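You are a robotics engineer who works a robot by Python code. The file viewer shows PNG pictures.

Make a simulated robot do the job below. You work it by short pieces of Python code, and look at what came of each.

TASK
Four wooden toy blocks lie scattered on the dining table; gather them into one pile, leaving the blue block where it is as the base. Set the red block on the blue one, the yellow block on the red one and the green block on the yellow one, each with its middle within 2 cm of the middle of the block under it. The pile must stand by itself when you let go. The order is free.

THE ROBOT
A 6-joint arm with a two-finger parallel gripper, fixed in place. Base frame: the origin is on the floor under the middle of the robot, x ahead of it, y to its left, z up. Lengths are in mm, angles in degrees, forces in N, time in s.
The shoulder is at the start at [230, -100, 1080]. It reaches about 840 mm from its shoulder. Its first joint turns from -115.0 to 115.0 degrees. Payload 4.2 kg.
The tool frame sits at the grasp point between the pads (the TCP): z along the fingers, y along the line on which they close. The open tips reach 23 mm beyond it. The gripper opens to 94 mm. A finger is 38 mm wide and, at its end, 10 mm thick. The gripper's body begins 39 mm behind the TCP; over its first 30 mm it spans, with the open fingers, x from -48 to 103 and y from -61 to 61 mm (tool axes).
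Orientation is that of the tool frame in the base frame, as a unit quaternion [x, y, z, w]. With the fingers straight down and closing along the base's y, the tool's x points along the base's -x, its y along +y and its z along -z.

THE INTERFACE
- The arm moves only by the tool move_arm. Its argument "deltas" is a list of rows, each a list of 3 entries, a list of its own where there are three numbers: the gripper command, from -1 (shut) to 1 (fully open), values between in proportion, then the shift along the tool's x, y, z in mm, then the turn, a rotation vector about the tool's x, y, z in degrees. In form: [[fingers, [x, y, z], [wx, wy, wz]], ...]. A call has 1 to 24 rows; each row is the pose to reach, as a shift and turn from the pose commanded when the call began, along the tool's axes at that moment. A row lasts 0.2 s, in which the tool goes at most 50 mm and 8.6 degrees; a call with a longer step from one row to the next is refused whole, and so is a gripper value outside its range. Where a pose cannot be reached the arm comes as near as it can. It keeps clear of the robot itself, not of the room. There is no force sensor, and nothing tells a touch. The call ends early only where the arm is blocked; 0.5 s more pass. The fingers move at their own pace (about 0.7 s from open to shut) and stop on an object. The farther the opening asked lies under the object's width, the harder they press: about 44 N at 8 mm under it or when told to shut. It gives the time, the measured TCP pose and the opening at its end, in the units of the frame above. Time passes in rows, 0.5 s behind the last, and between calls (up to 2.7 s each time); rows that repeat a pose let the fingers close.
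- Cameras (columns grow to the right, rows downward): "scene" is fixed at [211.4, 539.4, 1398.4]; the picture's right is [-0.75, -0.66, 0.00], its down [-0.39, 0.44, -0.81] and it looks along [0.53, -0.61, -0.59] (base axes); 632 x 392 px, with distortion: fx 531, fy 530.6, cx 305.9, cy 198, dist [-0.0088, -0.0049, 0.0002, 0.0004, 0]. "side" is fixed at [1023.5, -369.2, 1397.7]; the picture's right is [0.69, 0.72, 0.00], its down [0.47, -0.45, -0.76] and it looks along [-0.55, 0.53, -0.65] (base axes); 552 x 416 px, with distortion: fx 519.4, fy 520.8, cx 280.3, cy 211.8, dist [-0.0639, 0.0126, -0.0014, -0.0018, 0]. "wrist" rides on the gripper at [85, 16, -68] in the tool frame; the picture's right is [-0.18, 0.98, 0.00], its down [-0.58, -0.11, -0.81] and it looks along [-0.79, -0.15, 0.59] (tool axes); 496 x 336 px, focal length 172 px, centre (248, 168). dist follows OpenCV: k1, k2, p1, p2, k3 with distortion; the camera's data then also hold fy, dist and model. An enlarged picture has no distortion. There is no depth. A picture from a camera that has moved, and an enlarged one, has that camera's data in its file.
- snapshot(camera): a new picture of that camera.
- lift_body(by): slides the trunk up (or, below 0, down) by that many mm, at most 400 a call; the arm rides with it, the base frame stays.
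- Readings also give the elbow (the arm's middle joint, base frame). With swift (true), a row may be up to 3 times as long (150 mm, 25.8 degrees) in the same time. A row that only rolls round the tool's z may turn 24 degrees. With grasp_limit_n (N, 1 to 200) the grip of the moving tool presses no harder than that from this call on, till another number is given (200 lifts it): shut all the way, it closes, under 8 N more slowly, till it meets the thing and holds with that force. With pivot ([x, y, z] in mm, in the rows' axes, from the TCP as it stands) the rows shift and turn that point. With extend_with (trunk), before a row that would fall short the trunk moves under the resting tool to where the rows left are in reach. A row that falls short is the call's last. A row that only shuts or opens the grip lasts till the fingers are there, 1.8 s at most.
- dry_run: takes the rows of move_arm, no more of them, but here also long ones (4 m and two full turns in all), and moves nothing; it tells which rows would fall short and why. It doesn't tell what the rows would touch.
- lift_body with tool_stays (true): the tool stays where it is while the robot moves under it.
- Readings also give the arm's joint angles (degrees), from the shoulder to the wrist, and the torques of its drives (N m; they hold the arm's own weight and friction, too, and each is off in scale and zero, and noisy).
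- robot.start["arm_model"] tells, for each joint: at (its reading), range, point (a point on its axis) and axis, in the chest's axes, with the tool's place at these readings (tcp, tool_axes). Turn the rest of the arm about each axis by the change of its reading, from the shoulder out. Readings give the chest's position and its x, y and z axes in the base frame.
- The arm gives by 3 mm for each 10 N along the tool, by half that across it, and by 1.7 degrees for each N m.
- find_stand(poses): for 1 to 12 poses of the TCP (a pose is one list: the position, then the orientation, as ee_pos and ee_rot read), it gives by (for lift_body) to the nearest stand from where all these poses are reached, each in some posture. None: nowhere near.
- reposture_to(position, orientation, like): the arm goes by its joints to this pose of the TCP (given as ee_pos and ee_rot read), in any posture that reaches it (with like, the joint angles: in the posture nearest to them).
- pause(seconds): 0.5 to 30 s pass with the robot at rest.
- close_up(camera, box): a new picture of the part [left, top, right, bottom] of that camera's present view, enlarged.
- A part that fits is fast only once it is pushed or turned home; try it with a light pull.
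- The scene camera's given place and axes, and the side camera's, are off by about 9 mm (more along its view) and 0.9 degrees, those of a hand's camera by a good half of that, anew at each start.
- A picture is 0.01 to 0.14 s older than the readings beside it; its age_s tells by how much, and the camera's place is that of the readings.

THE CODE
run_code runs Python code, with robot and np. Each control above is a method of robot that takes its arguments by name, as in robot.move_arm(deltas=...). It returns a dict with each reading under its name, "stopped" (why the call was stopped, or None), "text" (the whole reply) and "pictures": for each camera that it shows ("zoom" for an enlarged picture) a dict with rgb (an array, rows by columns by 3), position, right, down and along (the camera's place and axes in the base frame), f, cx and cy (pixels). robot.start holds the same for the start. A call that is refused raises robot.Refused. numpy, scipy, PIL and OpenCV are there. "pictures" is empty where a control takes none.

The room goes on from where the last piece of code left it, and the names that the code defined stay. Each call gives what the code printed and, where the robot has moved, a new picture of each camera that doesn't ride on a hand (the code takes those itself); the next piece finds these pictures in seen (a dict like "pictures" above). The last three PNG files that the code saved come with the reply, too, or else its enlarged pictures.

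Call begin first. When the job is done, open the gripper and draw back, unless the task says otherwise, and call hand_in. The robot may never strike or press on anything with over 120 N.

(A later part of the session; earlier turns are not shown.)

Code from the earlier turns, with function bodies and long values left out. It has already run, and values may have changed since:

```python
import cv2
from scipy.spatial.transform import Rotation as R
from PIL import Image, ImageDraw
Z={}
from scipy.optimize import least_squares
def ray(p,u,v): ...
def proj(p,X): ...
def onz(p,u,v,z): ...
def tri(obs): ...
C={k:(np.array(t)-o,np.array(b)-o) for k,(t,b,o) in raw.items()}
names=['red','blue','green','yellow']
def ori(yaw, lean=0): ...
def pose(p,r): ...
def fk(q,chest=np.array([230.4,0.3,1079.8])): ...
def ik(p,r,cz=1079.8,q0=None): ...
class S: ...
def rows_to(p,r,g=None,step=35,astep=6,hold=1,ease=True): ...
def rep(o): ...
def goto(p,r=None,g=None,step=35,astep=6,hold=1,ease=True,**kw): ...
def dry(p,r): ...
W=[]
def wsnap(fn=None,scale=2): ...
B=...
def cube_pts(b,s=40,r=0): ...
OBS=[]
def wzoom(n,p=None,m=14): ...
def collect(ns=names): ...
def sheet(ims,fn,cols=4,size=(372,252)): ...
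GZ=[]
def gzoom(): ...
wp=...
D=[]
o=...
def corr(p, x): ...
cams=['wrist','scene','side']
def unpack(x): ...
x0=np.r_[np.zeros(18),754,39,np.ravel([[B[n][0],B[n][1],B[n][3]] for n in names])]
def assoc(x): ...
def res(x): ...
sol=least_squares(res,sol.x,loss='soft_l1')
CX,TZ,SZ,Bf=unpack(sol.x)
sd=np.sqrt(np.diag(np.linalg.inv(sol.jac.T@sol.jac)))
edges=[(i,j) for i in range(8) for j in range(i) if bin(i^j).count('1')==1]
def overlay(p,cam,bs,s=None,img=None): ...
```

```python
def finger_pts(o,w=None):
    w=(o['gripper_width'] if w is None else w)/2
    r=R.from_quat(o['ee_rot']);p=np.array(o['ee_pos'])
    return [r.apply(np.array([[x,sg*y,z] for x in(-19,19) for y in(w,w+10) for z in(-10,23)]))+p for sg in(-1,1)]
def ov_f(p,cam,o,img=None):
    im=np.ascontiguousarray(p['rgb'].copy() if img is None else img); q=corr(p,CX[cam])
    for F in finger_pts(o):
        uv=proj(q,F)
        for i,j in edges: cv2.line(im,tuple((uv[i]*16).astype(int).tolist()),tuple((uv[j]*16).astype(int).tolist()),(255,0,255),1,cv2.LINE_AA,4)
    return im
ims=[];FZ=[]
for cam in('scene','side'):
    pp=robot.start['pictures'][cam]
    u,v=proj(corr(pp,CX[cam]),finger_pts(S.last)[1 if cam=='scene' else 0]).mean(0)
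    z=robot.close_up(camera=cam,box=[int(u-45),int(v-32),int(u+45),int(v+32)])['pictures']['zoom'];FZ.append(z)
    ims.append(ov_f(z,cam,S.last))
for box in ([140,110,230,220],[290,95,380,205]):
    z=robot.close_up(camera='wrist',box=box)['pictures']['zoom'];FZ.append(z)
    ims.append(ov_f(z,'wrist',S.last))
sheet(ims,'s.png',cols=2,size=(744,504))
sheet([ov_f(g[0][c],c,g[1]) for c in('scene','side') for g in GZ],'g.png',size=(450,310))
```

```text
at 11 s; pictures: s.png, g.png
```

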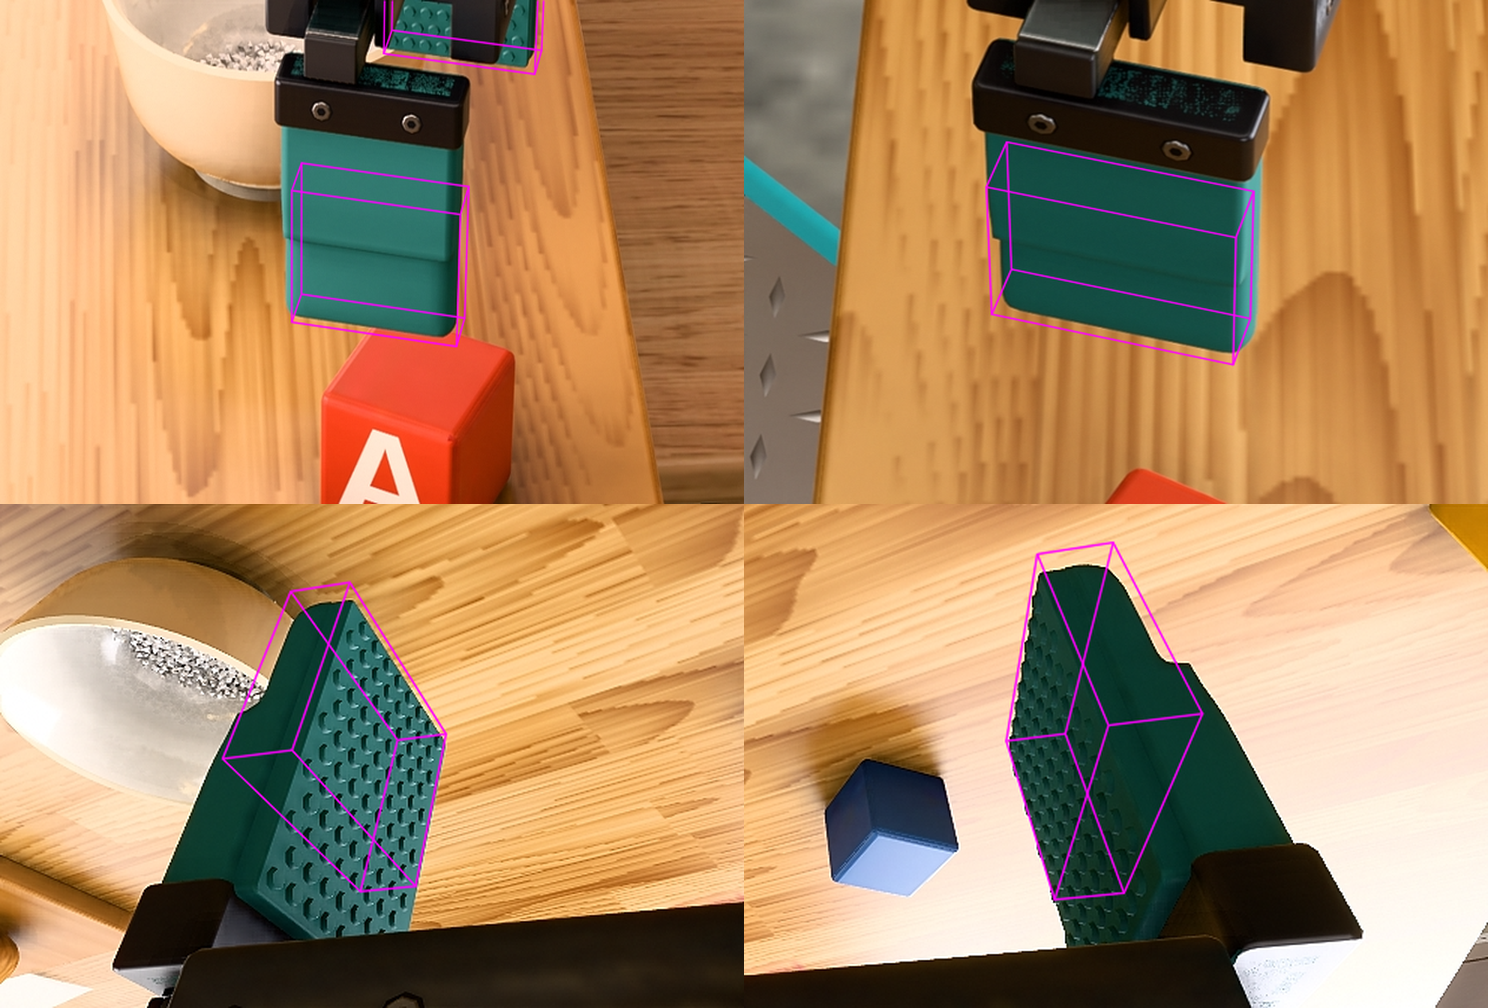

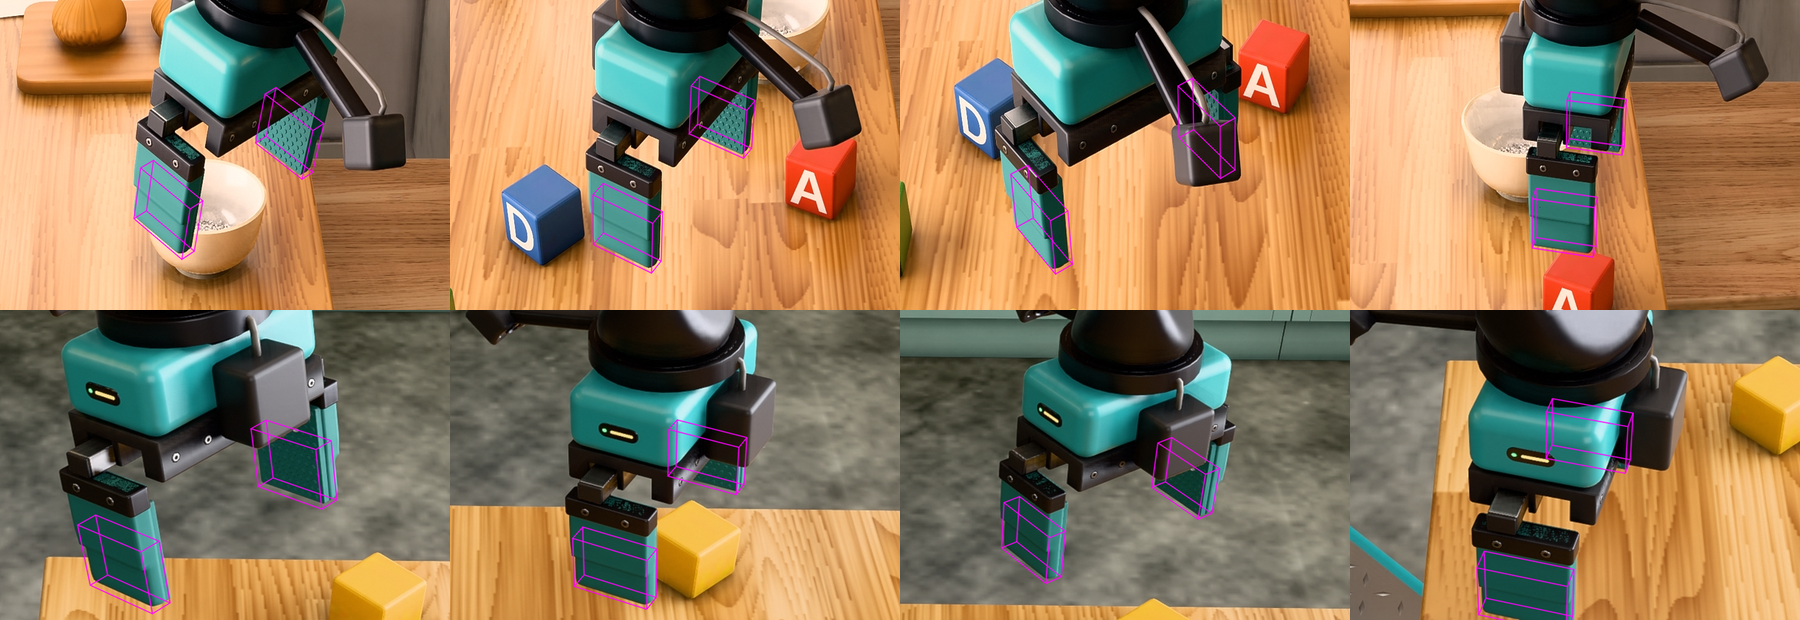

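```python
B={n:list(v) for n,v in Bf.items()}
S.p=S.p+np.array([0,-2.3,0.5])
LEAN=12
def grasp_pose(b,lean,up=12.5):
    r=ori(b[3],lean); zt=r.as_matrix()[:,2]
    return np.array(b[:3])-zt*up/abs(zt[2]), r
def look(center,fn='s.png',bs=None,half=(60,42),wrist=True,fing=False):
    ims=[];out={}
    for cam in('scene','side'):
        pp=robot.start['pictures'][cam];h,w_=pp['rgb'].shape[:2]
        u,v=proj(corr(pp,CX[cam]),np.array(center))[0]
        box=[max(0,int(u-half[0])),max(0,int(v-half[1])),min(w_,int(u+half[0])),min(h,int(v+half[1]))]
        z=robot.close_up(camera=cam,box=box)['pictures']['zoom'];out[cam]=z
    if wrist:
        out['wrist']=robot.close_up(camera='wrist',box=[130,40,390,220])['pictures']['zoom']
    for cam,z in out.items():
        im=z['rgb']
        if bs: im=overlay(z,cam,bs)
        if fing: im=ov_f(z,cam,S.last,im)
        ims.append(cv2.resize(im,(int(im.shape[1]*440/im.shape[0]),440),interpolation=cv2.INTER_CUBIC))
    Image.fromarray(np.hstack(ims)).save(fn)
    return out
gp,gr=grasp_pose(B['red'],LEAN); print(gp)
goto(gp+[0,0,55],gr)
L=look(gp,bs=[B['red']])
```

```text
[725.83251809 -66.54356611 784.65218623]
t 12.0 pos [724.0, -67.3, 839.6] err [-1.8 -0.8 -0.1] [-0.1   0.05 -0.05] w 94.1 stop None q [-2.3, 37.3, 0.0, 105.1, -3.1, 25.8, -12.3] tau [-0.61, -17.67, 0.24, -4.46, -0.03, -0.08, 0.14] cz 980.1
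at 12 s; pictures: scene, side, s.png
```

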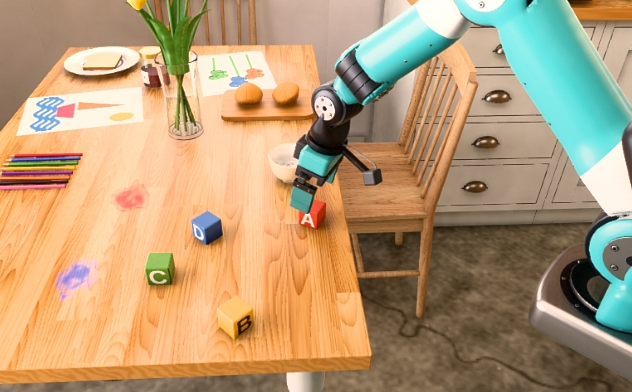

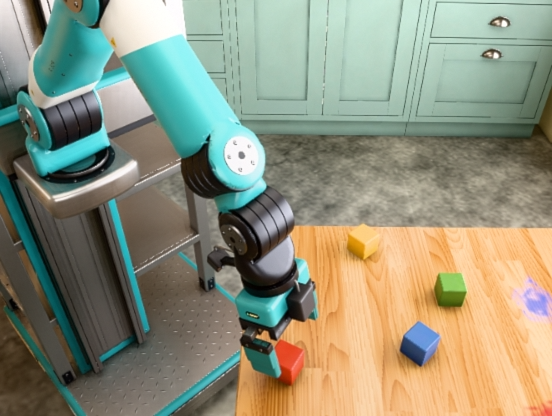

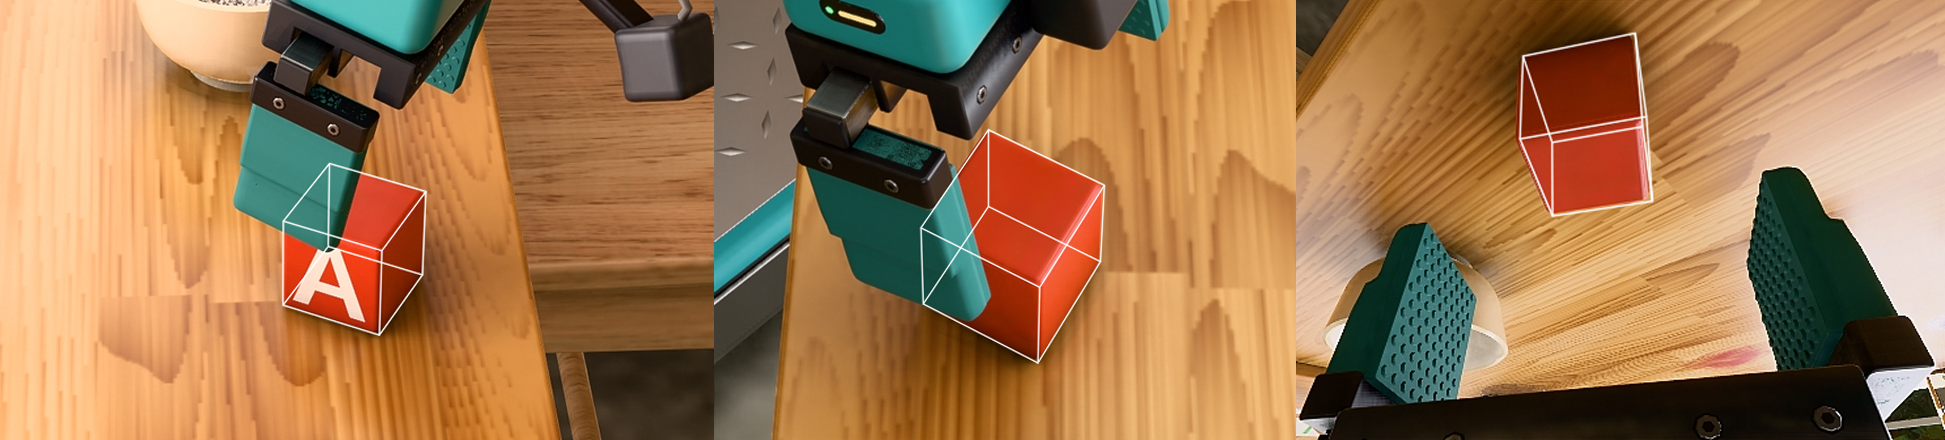

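```python
goto(gp,gr,step=20,hold=2)
L=look(gp,bs=[B['red']])
```

```text
t 13.5 pos [726.1, -67.4, 784.2] err [ 0.3 -0.9 -0.5] [-0.08 -0.08 -0.03] w 94.1 stop None q [-2.3, 44.4, 0.0, 105.2, -3.0, 18.7, -12.8] tau [-0.58, -18.49, 0.45, -3.23, -0.17, -0.04, 0.19] cz 980.1
at 14 s; pictures: scene, side, s.png
```

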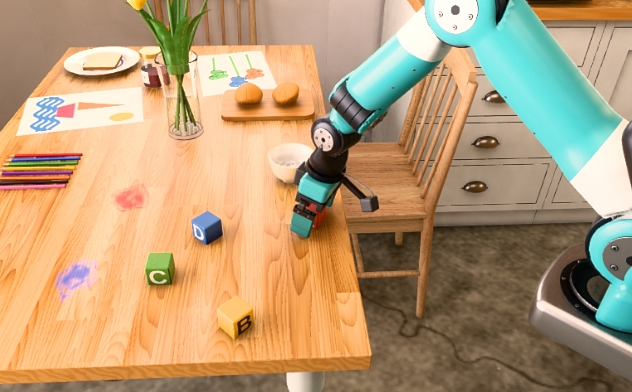

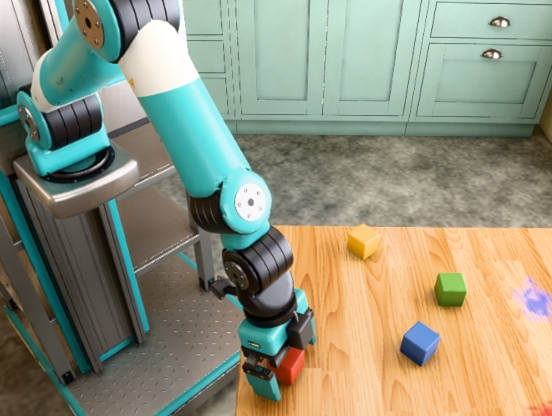

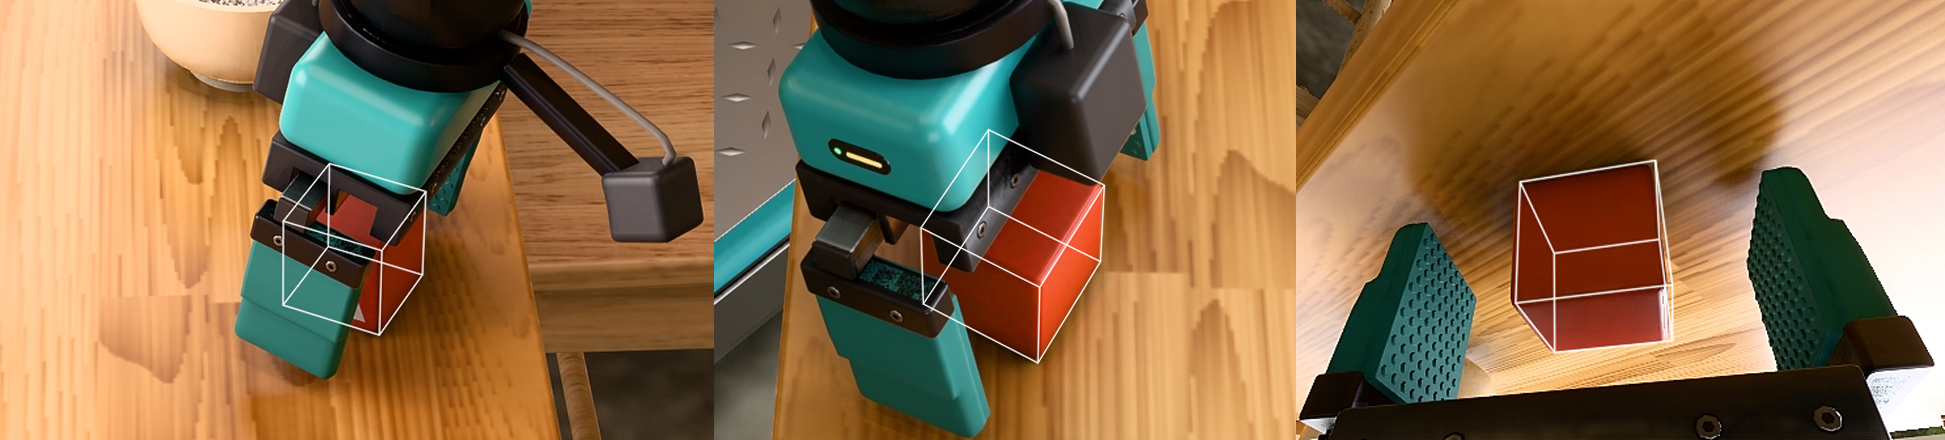

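```python
def grip(g,n=4,**kw):
    o=robot.move_arm(deltas=[[float(g),[0,0,0],[0,0,0]]]*n,**kw); S.g=g; S.last=o; rep(o); return o
def held_rel(b):
    # block pose in the tool frame
    r=R.from_quat(S.last['ee_rot']);p=np.array(S.last['ee_pos'])
    t=r.inv().apply(np.array(b[:3])-p); t[1]=0
    return t
def held_now():
    r=R.from_quat(S.last['ee_rot']);p=np.array(S.last['ee_pos'])
    c=p+r.apply(S.rel); y=r.as_matrix()[:,1]
    return [*c,np.degrees(np.arctan2(y[1],y[0]))-90]
o=grip(-1,4,grasp_limit_n=25)
S.rel=held_rel(B['red']); S.zg=o['ee_pos'][2]; print(S.rel)
L0=look(gp,fn='a.png',bs=[held_now()])
goto(gp+[0,0,90],gr,step=25)
L=look(S.p,bs=[held_now()])
```

```text
t 16.9 pos [726.4, -67.7, 784.2] err [ 0.6 -1.2 -0.5] [-0.11  0.03  0.08] w 39.0 stop None q [-2.3, 44.4, 0.0, 105.1, -3.0, 18.8, -12.9] tau [-0.47, -17.81, 0.59, -3.42, -0.15, -0.1, 0.14] cz 980.1
[ 0.10492112  0.         12.2897098 ]
t 18.8 pos [724.8, -67.2, 873.4] err [-1.  -0.7 -1.3] [-0.08 -0.08 -0.03] w 18.4 stop None q [-2.4, 33.7, 0.0, 104.2, -3.3, 30.3, -12.0] tau [-0.75, -17.37, 0.52, -4.41, -0.16, -0.11, 0.19] cz 980.1
at 19 s; pictures: scene, side, a.png, s.png
```

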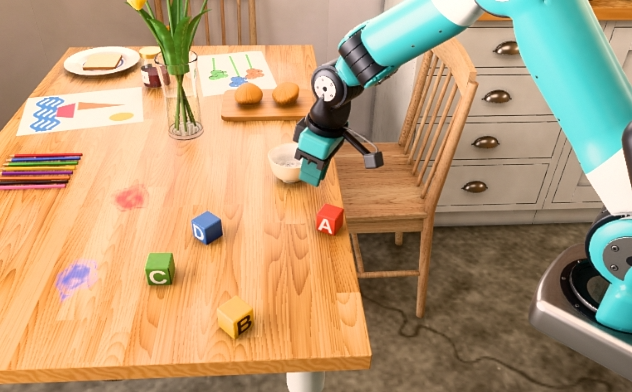

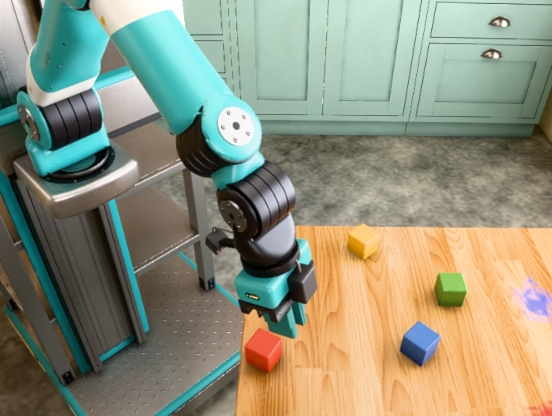

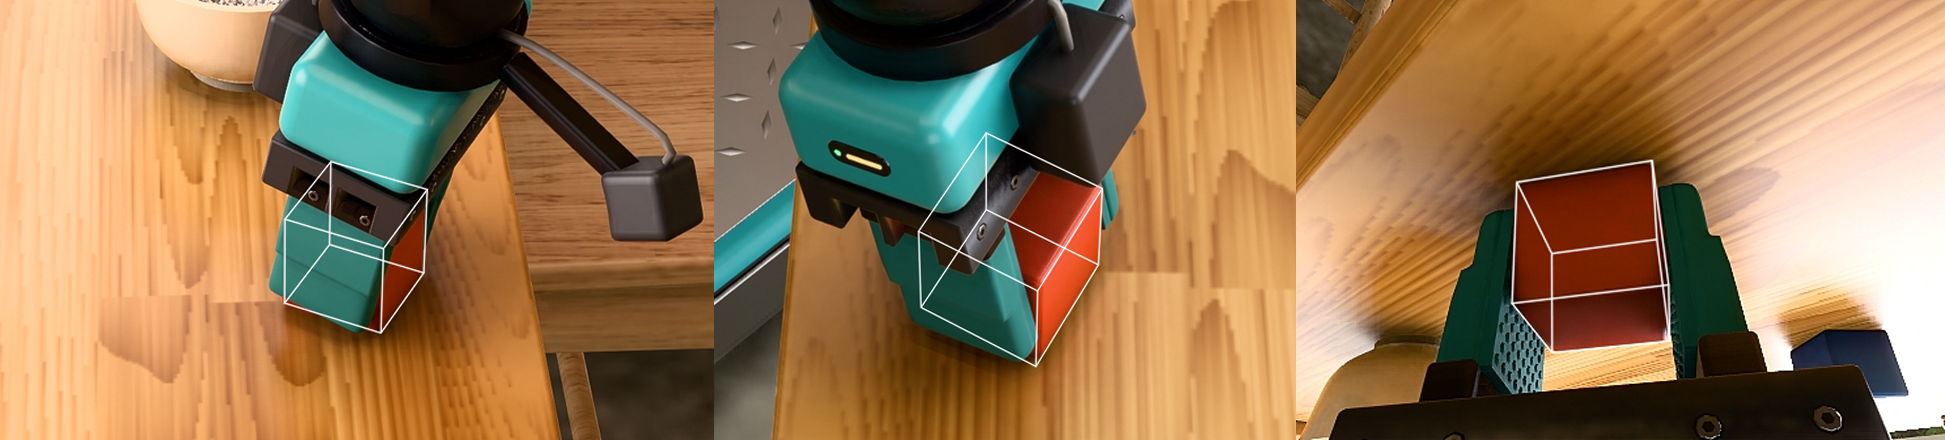

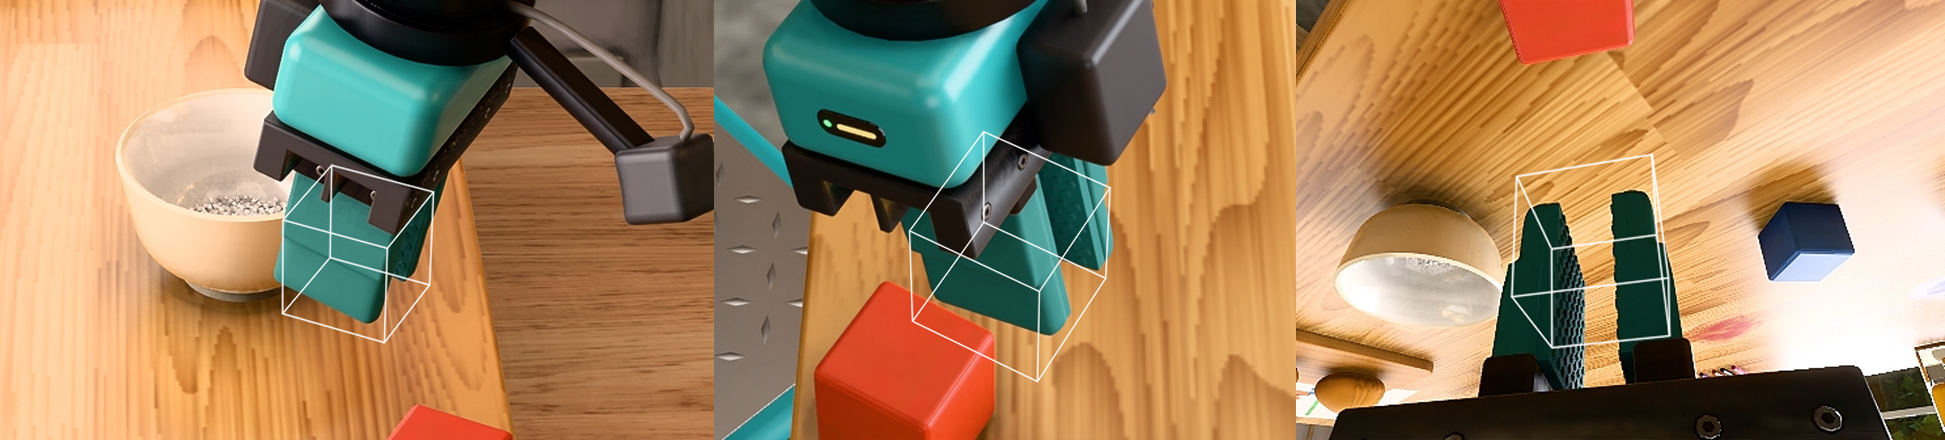

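```python
print(S.last['text'])
o=robot.pause(seconds=1.0); S.last=o; rep(o)
ims=[]
for cam,(u,v) in {'scene':(330,219),'side':(264,350)}.items():
    z=robot.close_up(camera=cam,box=[u-45,v-32,u+45,v+32])['pictures']['zoom'];Z[cam,'red2']=z
    Image.fromarray(z['rgb']).save(cam+'_r.png')
wsnap('w.png');
```

```text
clock: 18.8
ee_pos: [724.8, -67.2, 873.4]
ee_rot: [-0.141, 0.984, 0.014, 0.104]
gripper_width: 18.4
joint angles: [-2.4, 33.7, 0.0, 104.2, -3.3, 30.3, -12.0]
joint torques: [-0.75, -17.37, 0.52, -4.41, -0.16, -0.11, 0.19]
elbow: [454.8, -89.3, 1253.2]
joints allow a turn about the tool's z of: [180.0, -160.0]
trunk travel left (down, up): [-575.0, 415.0]
chest position: [230.7, -0.5, 980.1]
chest axes: [[1.0, 0.0, -0.0001], [0.0, 1.0, 0.0001], [0.0001, -0.0001, 1.0]]
t 20.3 pos [725.0, -67.3, 873.2] err [-0.8 -0.8 -1.5] [-0.07 -0.19 -0.04] w 0.2 stop None q [-2.4, 33.7, 0.0, 104.2, -3.3, 30.3, -12.0] tau [-0.51, -16.98, 0.27, -4.52, -0.16, -0.07, 0.18] cz 980.1
at 20 s; pictures: scene, side, scene_r.png, side_r.png, w.png
```

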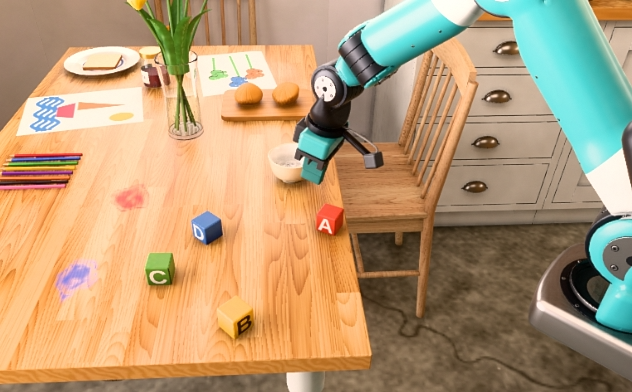

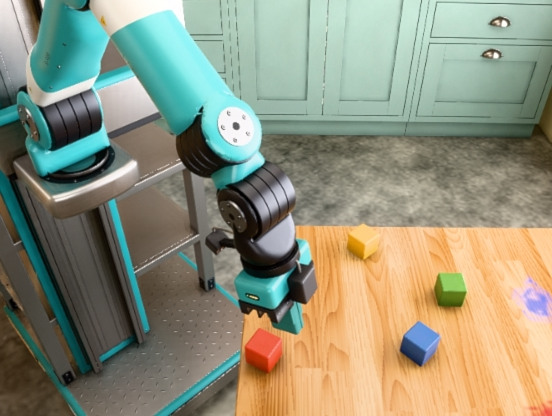

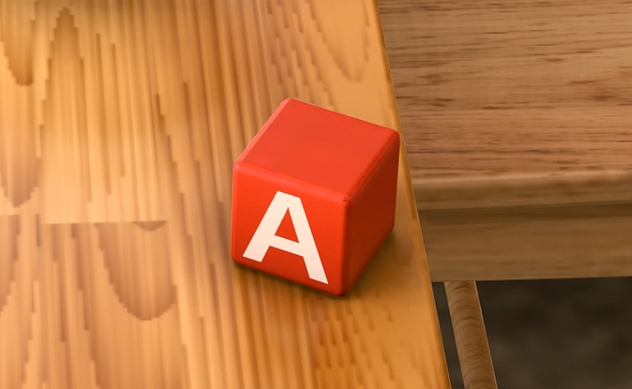

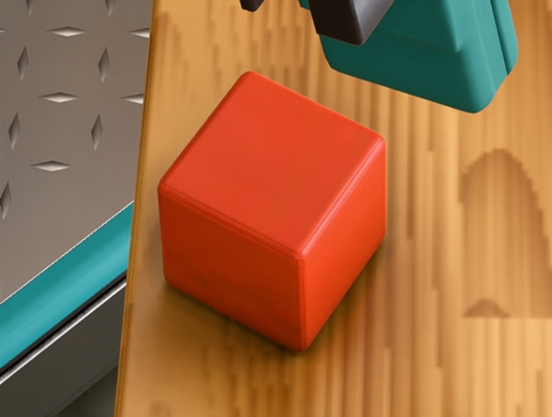

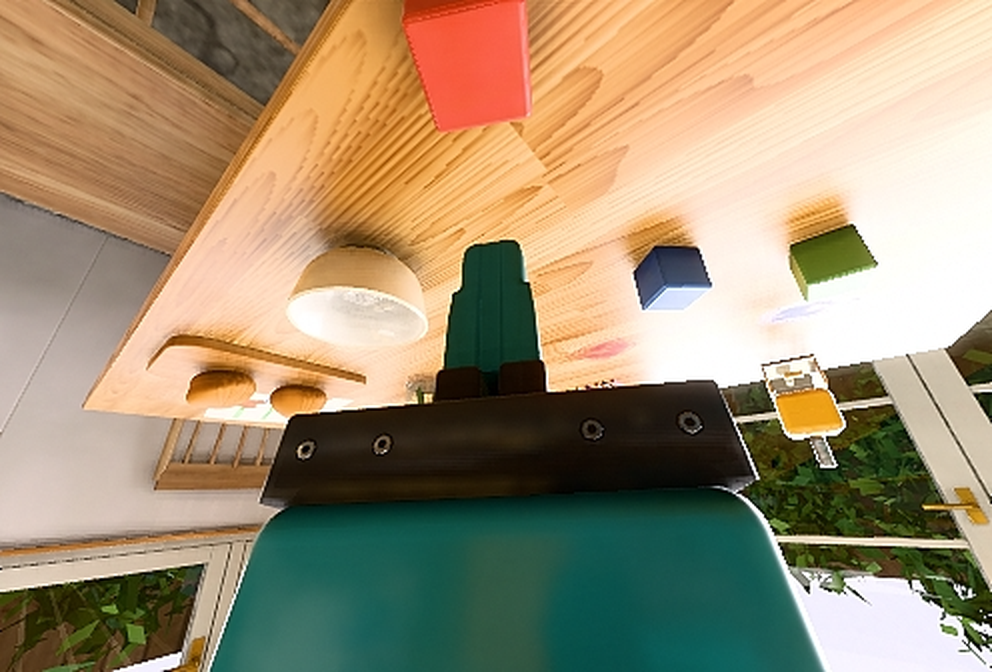

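```python
def fit_block(obs,b0,free_z=False):
    from scipy.optimize import linear_sum_assignment as lsa
    b=np.array(b0,float)
    for it in range(3):
        ids=[]
        for p,cam,uv in obs:
            q=proj(corr(p,CX[cam]),cube_pts(b,SZ)); best=None
            for du in range(-60,61,6):
                for dv in range(-60,61,6):
                    Cm=np.linalg.norm(np.array(uv)[:,None]-q[None]-[du,dv],axis=2); r_,c_=lsa(Cm); e=Cm[r_,c_].sum()
                    if best is None or e<best[0]: best=(e,c_)
            ids.append(best[1])
        def f(x):
            bb=[x[0],x[1],x[2] if free_z else b0[2],x[3]]; r=[]
            for (p,cam,uv),i in zip(obs,ids):
                q=corr(p,CX[cam]);P=cube_pts(bb,SZ)[i]
                r.append(((proj(q,P)-uv)*((P-q['position'])@q['along'])[:,None]/q['f']).ravel())
            return np.r_[np.concatenate(r),1e-3*(x[2]-b0[2])]
        s=least_squares(f,b); b=s.x
    print('fit',b.round(1),'rms',np.sqrt(np.mean(s.fun**2)).round(2))
    return list(b)
ob=[(Z['scene','red2'],'scene',[(289,96),(401,131),(347,198),(233,163),(230,261),(342,298),(394,227)]),
    (Z['side','red2'],'side',[(247,68),(387,137),(302,257),(157,186),(163,281),(304,354),(387,235)])]
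fit_block(ob,[690,-77,B['red'][2],16],True)
B['red']=fit_block(ob,[690,-77,B['red'][2],16])
zs=corr(Z['side','red2'],CX['side'])
e1,e2=onz(zs,152,5,TZ),onz(zs,114,410,TZ); print('edge',e1,e2,'dist',np.cross((e2-e1)/np.linalg.norm(e2-e1),np.array(B['red'][:3])-e1)[2])
grip(1,2,grasp_limit_n=200)
gp,gr=grasp_pose(B['red'],LEAN,up=11.5); print(gp)
goto(gp+[0,0,55],gr)
L=look(gp,bs=[B['red']])
```

```text
fit [692.7 -74.4 772.3  15. ] rms 0.34
fit [692.7 -74.4 772.2  15. ] rms 0.35
edge [615.31537357 -46.87322223 753.01662821] [ 696.59050298 -128.17411435  753.01662821] dist 35.25338187017225
t 21.4 pos [725.1, -67.4, 872.9] err [-0.7 -0.9 -1.8] [-0.08 -0.08 -0.03] w 94.2 stop None q [-2.4, 33.7, 0.0, 104.1, -3.3, 30.3, -12.0] tau [-0.48, -16.72, 0.71, -4.8, -0.2, -0.02, 0.18] cz 980.1
[690.2981288  -75.01044221 783.65218623]
t 22.4 pos [690.0, -75.4, 839.0] err [-0.3 -0.4  0.3] [-0.04 -0.28  0.01] w 94.2 stop None q [-1.5, 33.7, 0.0, 113.3, -2.9, 21.0, -12.0] tau [-0.07, -14.95, 0.41, -4.05, -0.12, -0.12, 0.07] cz 980.1
at 22 s; pictures: scene, side, s.png
```

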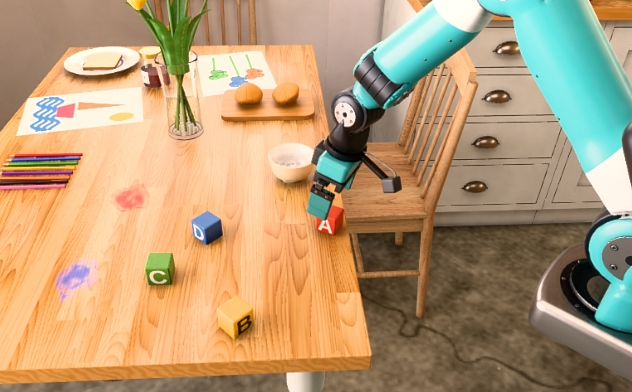

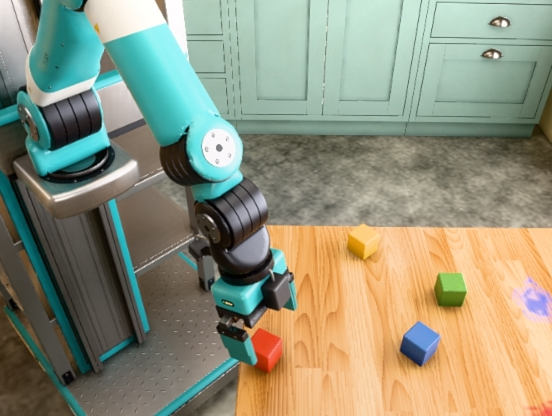

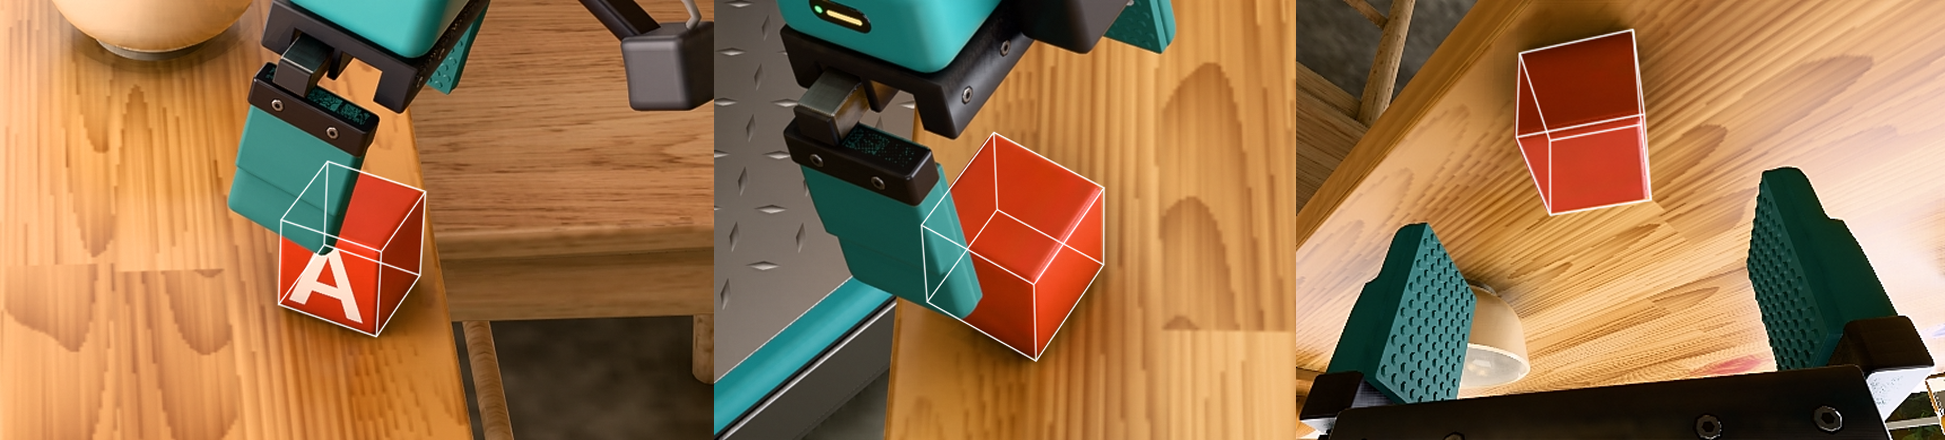

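```python
goto(gp,gr,step=20,hold=1,g=0.4)
o=grip(-1,1)
S.rel=held_rel(B['red']); S.zg=o['ee_pos'][2]; print(S.rel,S.zg)
assert 35<o['gripper_width']<42
# up 7 mm, then inward
ri=S.r.inv()
path=[[0,0,4],[2,2,7],[8,10,8],[20,25,8],[35,45,8],[48,62,8],[55,72,8],[57,75,8]]
o=robot.move_arm(deltas=[[-1,ri.apply(p).tolist(),[0,0,0]] for p in path]); S.p=S.p+path[-1]; S.last=o; rep(o)
L=look(S.p,bs=[held_now()])
```

```text
t 23.9 pos [691.9, -74.9, 784.8] err [1.6 0.1 1.1] [-0.04 -0.28  0.01] w 66.2 stop None q [-1.7, 41.1, 0.0, 113.2, -2.8, 13.8, -12.3] tau [-0.17, -17.64, 0.6, -2.9, -0.16, -0.01, 0.12] cz 980.1
t 25.0 pos [691.7, -74.8, 784.8] err [1.4 0.2 1.1] [ 0.07 -0.26  0.03] w 39.2 stop None q [-1.7, 41.1, 0.0, 113.2, -2.8, 13.9, -12.2] tau [-0.35, -16.42, 0.54, -2.96, -0.03, -0.03, 0.14] cz 980.1
[ 1.67619837  0.         12.57898313] 784.8
t 27.0 pos [747.2, 0.1, 793.6] err [-0.1  0.1  1.9] [-0.04 -0.28  0.01] w 39.2 stop None q [-10.5, 46.3, 0.0, 97.9, -0.9, 23.7, -3.9] tau [-0.09, -18.63, 0.47, -4.47, -0.21, -0.17, 0.11] cz 980.1
at 27 s; pictures: scene, side, s.png
```

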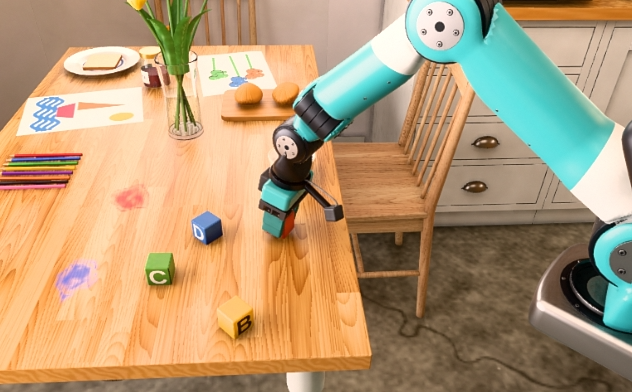

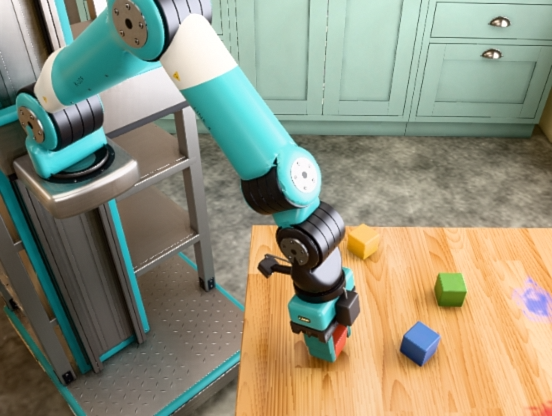

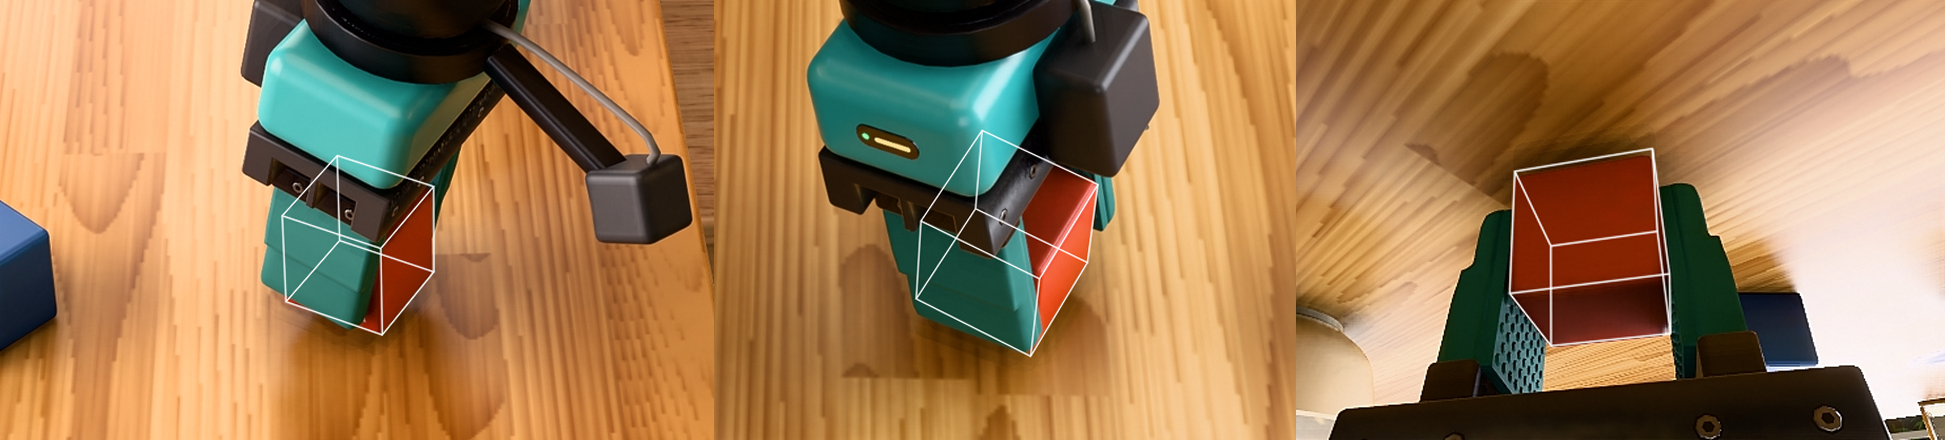

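```python
goto([765,35,S.zg+58],ori(B['blue'][3],LEAN),step=15,hold=3)
L=look(S.p,bs=[held_now(),B['blue']])
```

```text
t 29.1 pos [763.4, 35.4, 844.4] err [-1.6  0.4  1.6] [ 0.13 -0.06  0.1 ] w 39.2 stop None q [-15.7, 43.8, 0.0, 90.7, 3.9, 33.8, 13.3] tau [-0.48, -19.9, 0.76, -4.51, -0.06, -0.04, 0.16] cz 980.1
at 29 s; pictures: scene, side, s.png
```

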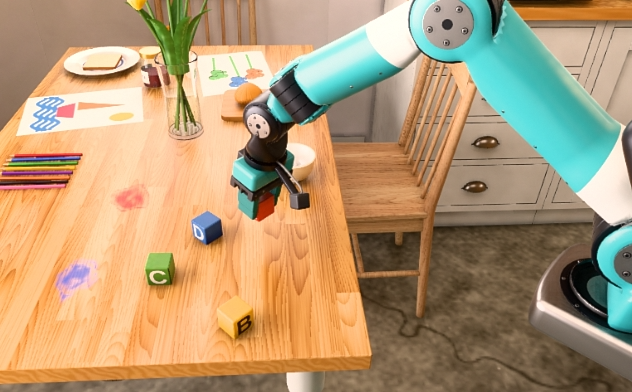

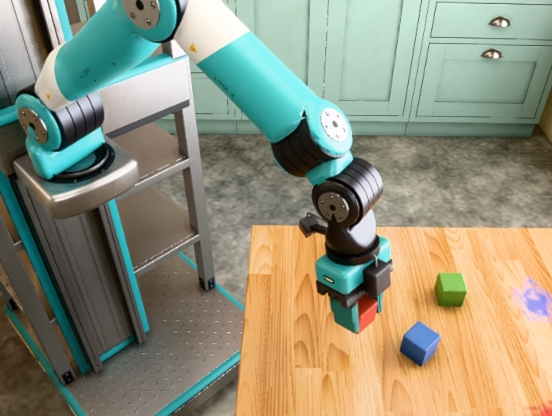

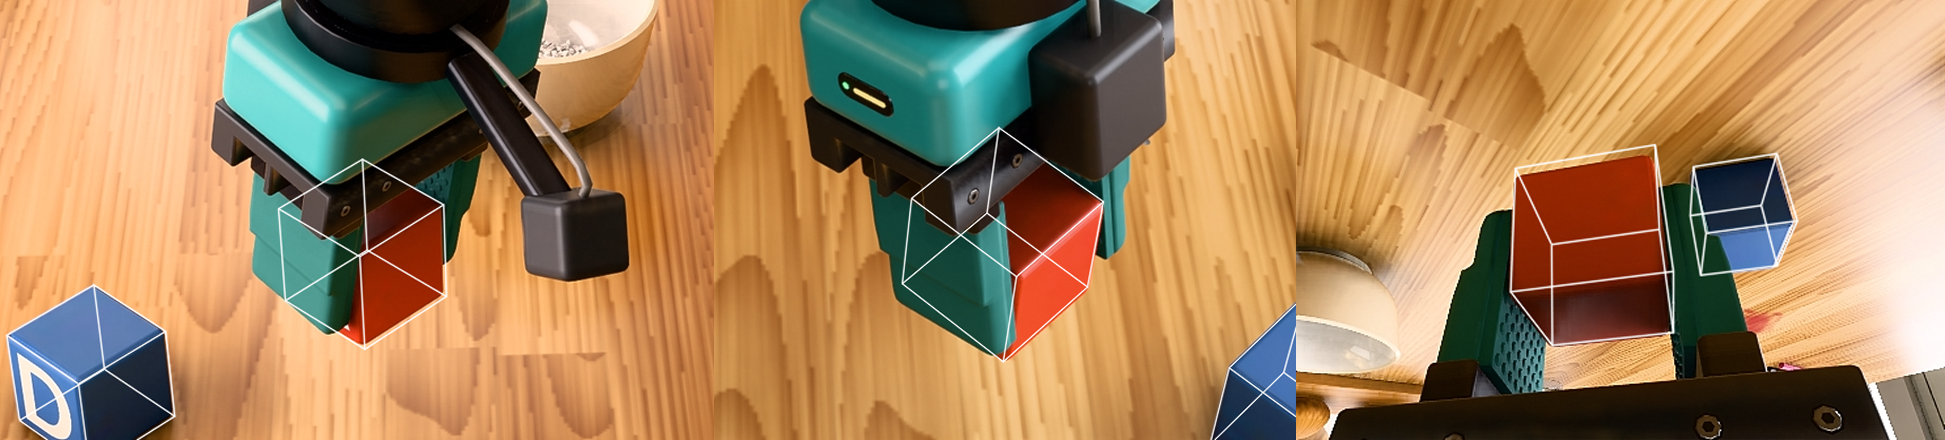

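```python
H=40.0
def place_pose(base,level,lean):
    r=ori(base[3],lean); off=r.apply(S.rel)
    return np.array([base[0]-off[0],base[1]-off[1],S.zg+H*level]),r
pp_,pr=place_pose(B['blue'],1,LEAN); print(pp_)
goto(pp_+[0,0,16],pr,step=20,hold=2)
print(np.round(held_now(),1),np.round(B['blue'],1))
L=look(S.p-[0,0,25],bs=[held_now(),B['blue']])
```

```text
[840.4205112   95.25625415 824.8       ]
t 31.3 pos [840.0, 93.3, 842.1] err [-0.4 -2.   1.3] [ 0.01 -0.06  0.09] w 39.2 stop None q [-19.5, 58.4, 0.0, 60.7, 6.2, 49.3, 14.6] tau [-0.26, -23.94, 0.5, -5.89, -0.07, -0.16, 0.15] cz 980.1
[ 8.410e+02  9.330e+01  8.294e+02 -1.000e-01] [ 8.414e+02  9.530e+01  7.722e+02 -2.000e-01]
at 31 s; pictures: scene, side, s.png
```

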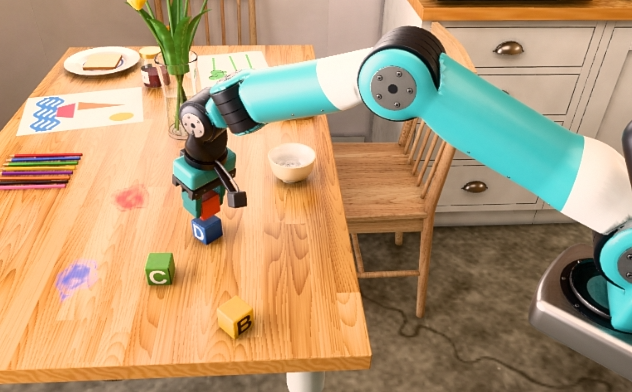

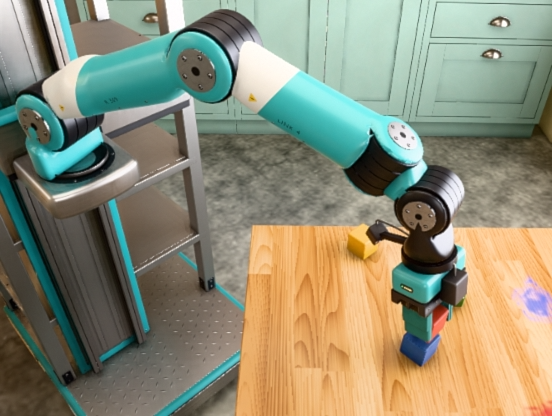

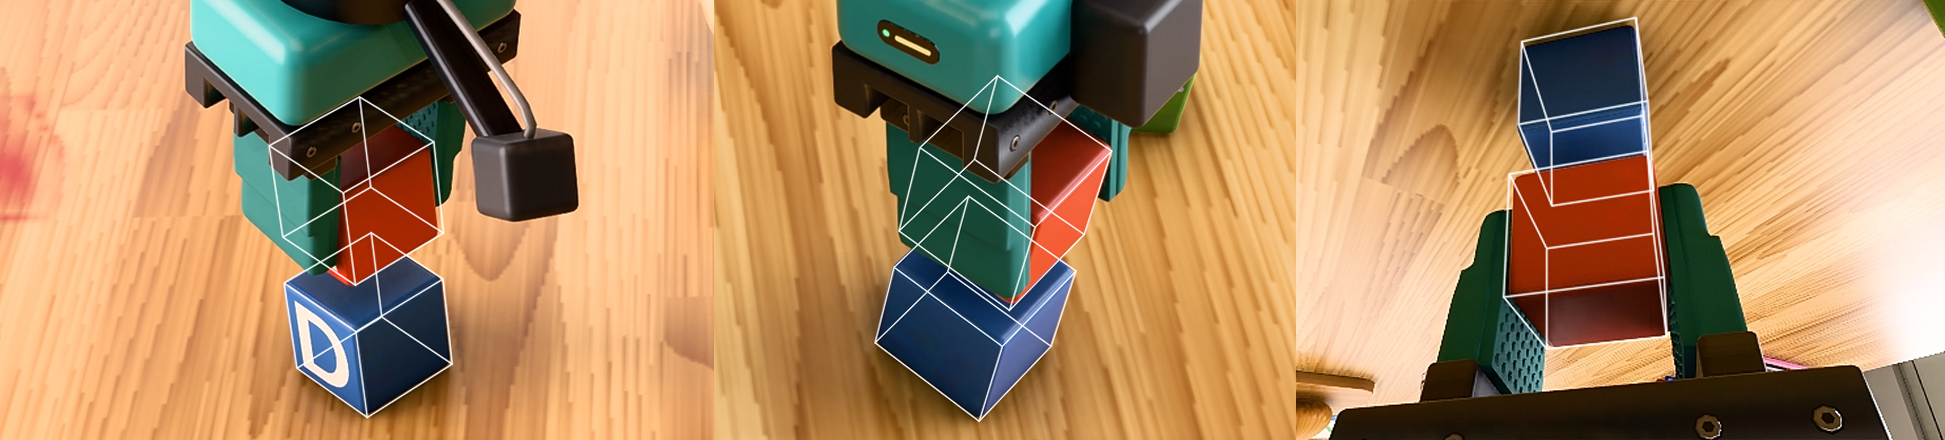

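```python
def fine(p,dz=0,step=6,k=1.0):
    e=np.array(S.last['ee_pos'])-S.p
    return goto(np.array(p)+[0,0,dz]-k*e,step=step,hold=1)
fine(pp_,5,k=.7)
fine(pp_,-0.3,step=3)
print(np.round(held_now(),1))
L=look(S.p-[0,0,25],half=(45,32))
```

```text
t 32.3 pos [839.4, 97.2, 829.7] err [-1.3  0.6  0.8] [ 0.01 -0.06  0.09] w 39.2 stop None q [-19.8, 59.5, 0.0, 60.9, 6.1, 48.1, 15.0] tau [-0.24, -23.56, 0.51, -5.94, -0.06, -0.08, 0.17] cz 980.1
t 33.1 pos [841.4, 95.0, 824.0] err [-0.3  0.3  0.3] [ 0.11 -0.06  0.22] w 39.2 stop None q [-19.5, 60.1, 0.0, 60.5, 5.9, 47.8, 14.8] tau [-0.03, -22.8, 0.52, -5.98, -0.01, -0.12, 0.12] cz 980.1
[842.4  95.  811.3   0. ]
at 33 s; pictures: scene, side, s.png
```

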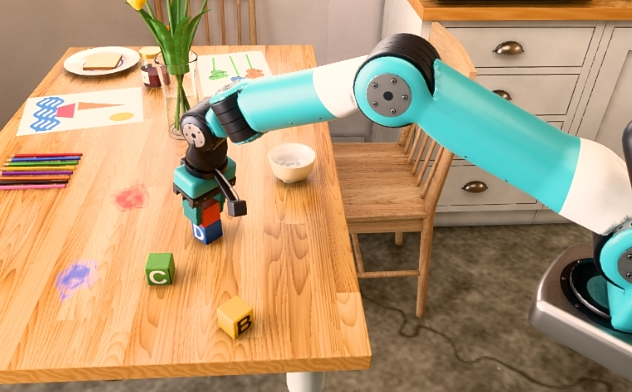

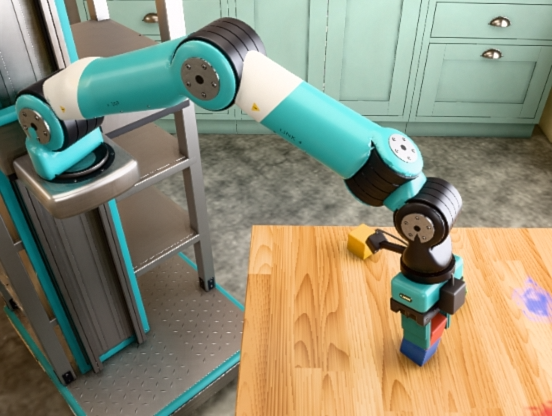

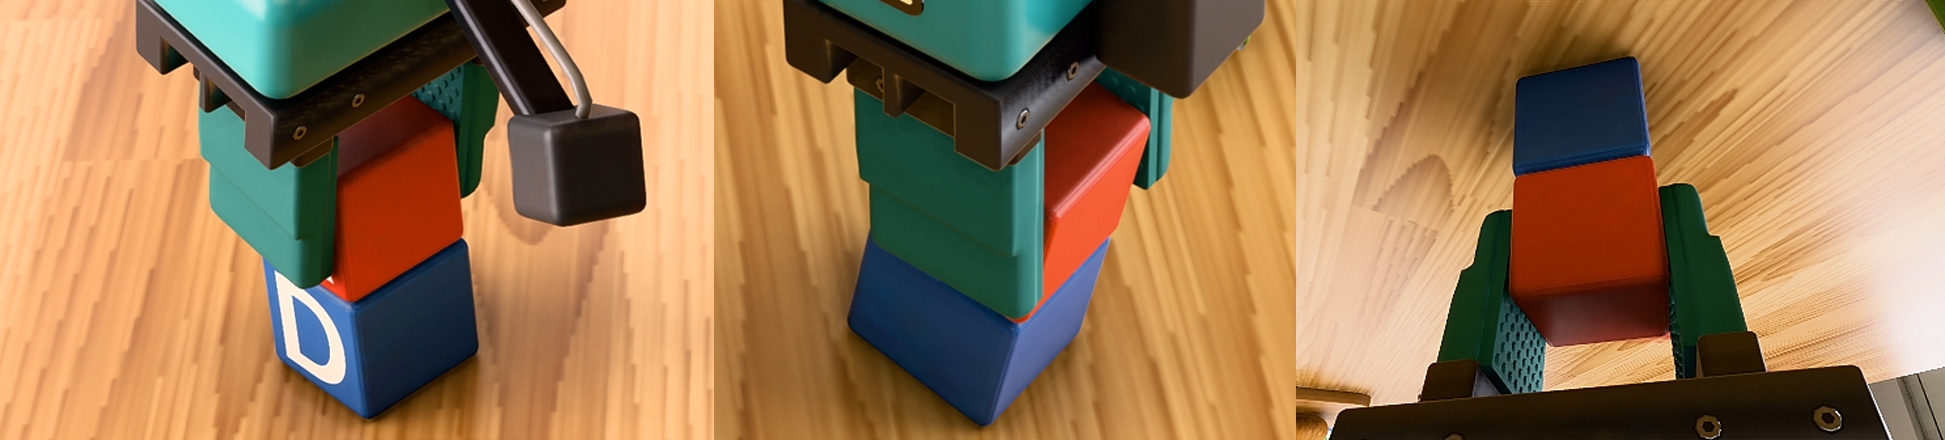

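```python
def release():
    o=robot.move_arm(deltas=[[g,[0,0,0],[0,0,0]] for g in(-0.2,-0.05,0.2,0.6,0.6)]); S.g=0.6; S.last=o; rep(o)
release()
goto(S.p+[-10,0,70],step=20)
goto([720,130,915],g=1)
B['red']=[842.4,95,B['blue'][2]+H,0]
L=look(B['red'],bs=[B['red'],B['blue']],half=(45,32))
```

```text
t 34.7 pos [841.6, 94.8, 823.6] err [-0.1  0.1 -0.1] [ 0.11 -0.06  0.22] w 75.2 stop None q [-19.5, 60.1, 0.0, 60.5, 5.9, 47.8, 14.8] tau [-0.64, -23.1, 0.19, -6.06, 0.0, 0.0, 0.14] cz 980.1
t 36.3 pos [830.9, 94.8, 891.6] err [-0.8  0.1 -2.1] [ 0.11 -0.06  0.22] w 75.2 stop None q [-19.8, 52.6, 0.0, 62.7, 6.7, 53.1, 14.1] tau [-0.49, -22.36, 0.42, -5.94, 0.05, -0.09, 0.16] cz 980.1
t 38.0 pos [720.1, 129.9, 916.6] err [ 0.1 -0.1  1.6] [ 0.11 -0.06  0.22] w 93.8 stop None q [-28.1, 36.0, 0.0, 90.2, 7.7, 42.8, 22.4] tau [-0.35, -18.85, 0.71, -5.7, 0.03, 0.07, 0.14] cz 980.1
Traceback (most recent call last):
  File "code19", line 8, in <module>
    L=look(B['red'],bs=[B['red'],B['blue']],half=(45,32))
  File "code10", line 12, in look
    u,v=proj(corr(pp,CX[cam]),np.array(center))[0]
        ~~~~^^^^^^^^^^^^^^^^^^^^^^^^^^^^^^^^^^^
  File "code3", line 7, in proj
    X=np.atleast_2d(X)-p['position']
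      ~~~~~~~~~~~~~~~~^~~~~~~~~~~~~~
ValueError: operands could not be broadcast together with shapes (1,4) (3,)
at 38 s; pictures: scene, side
```

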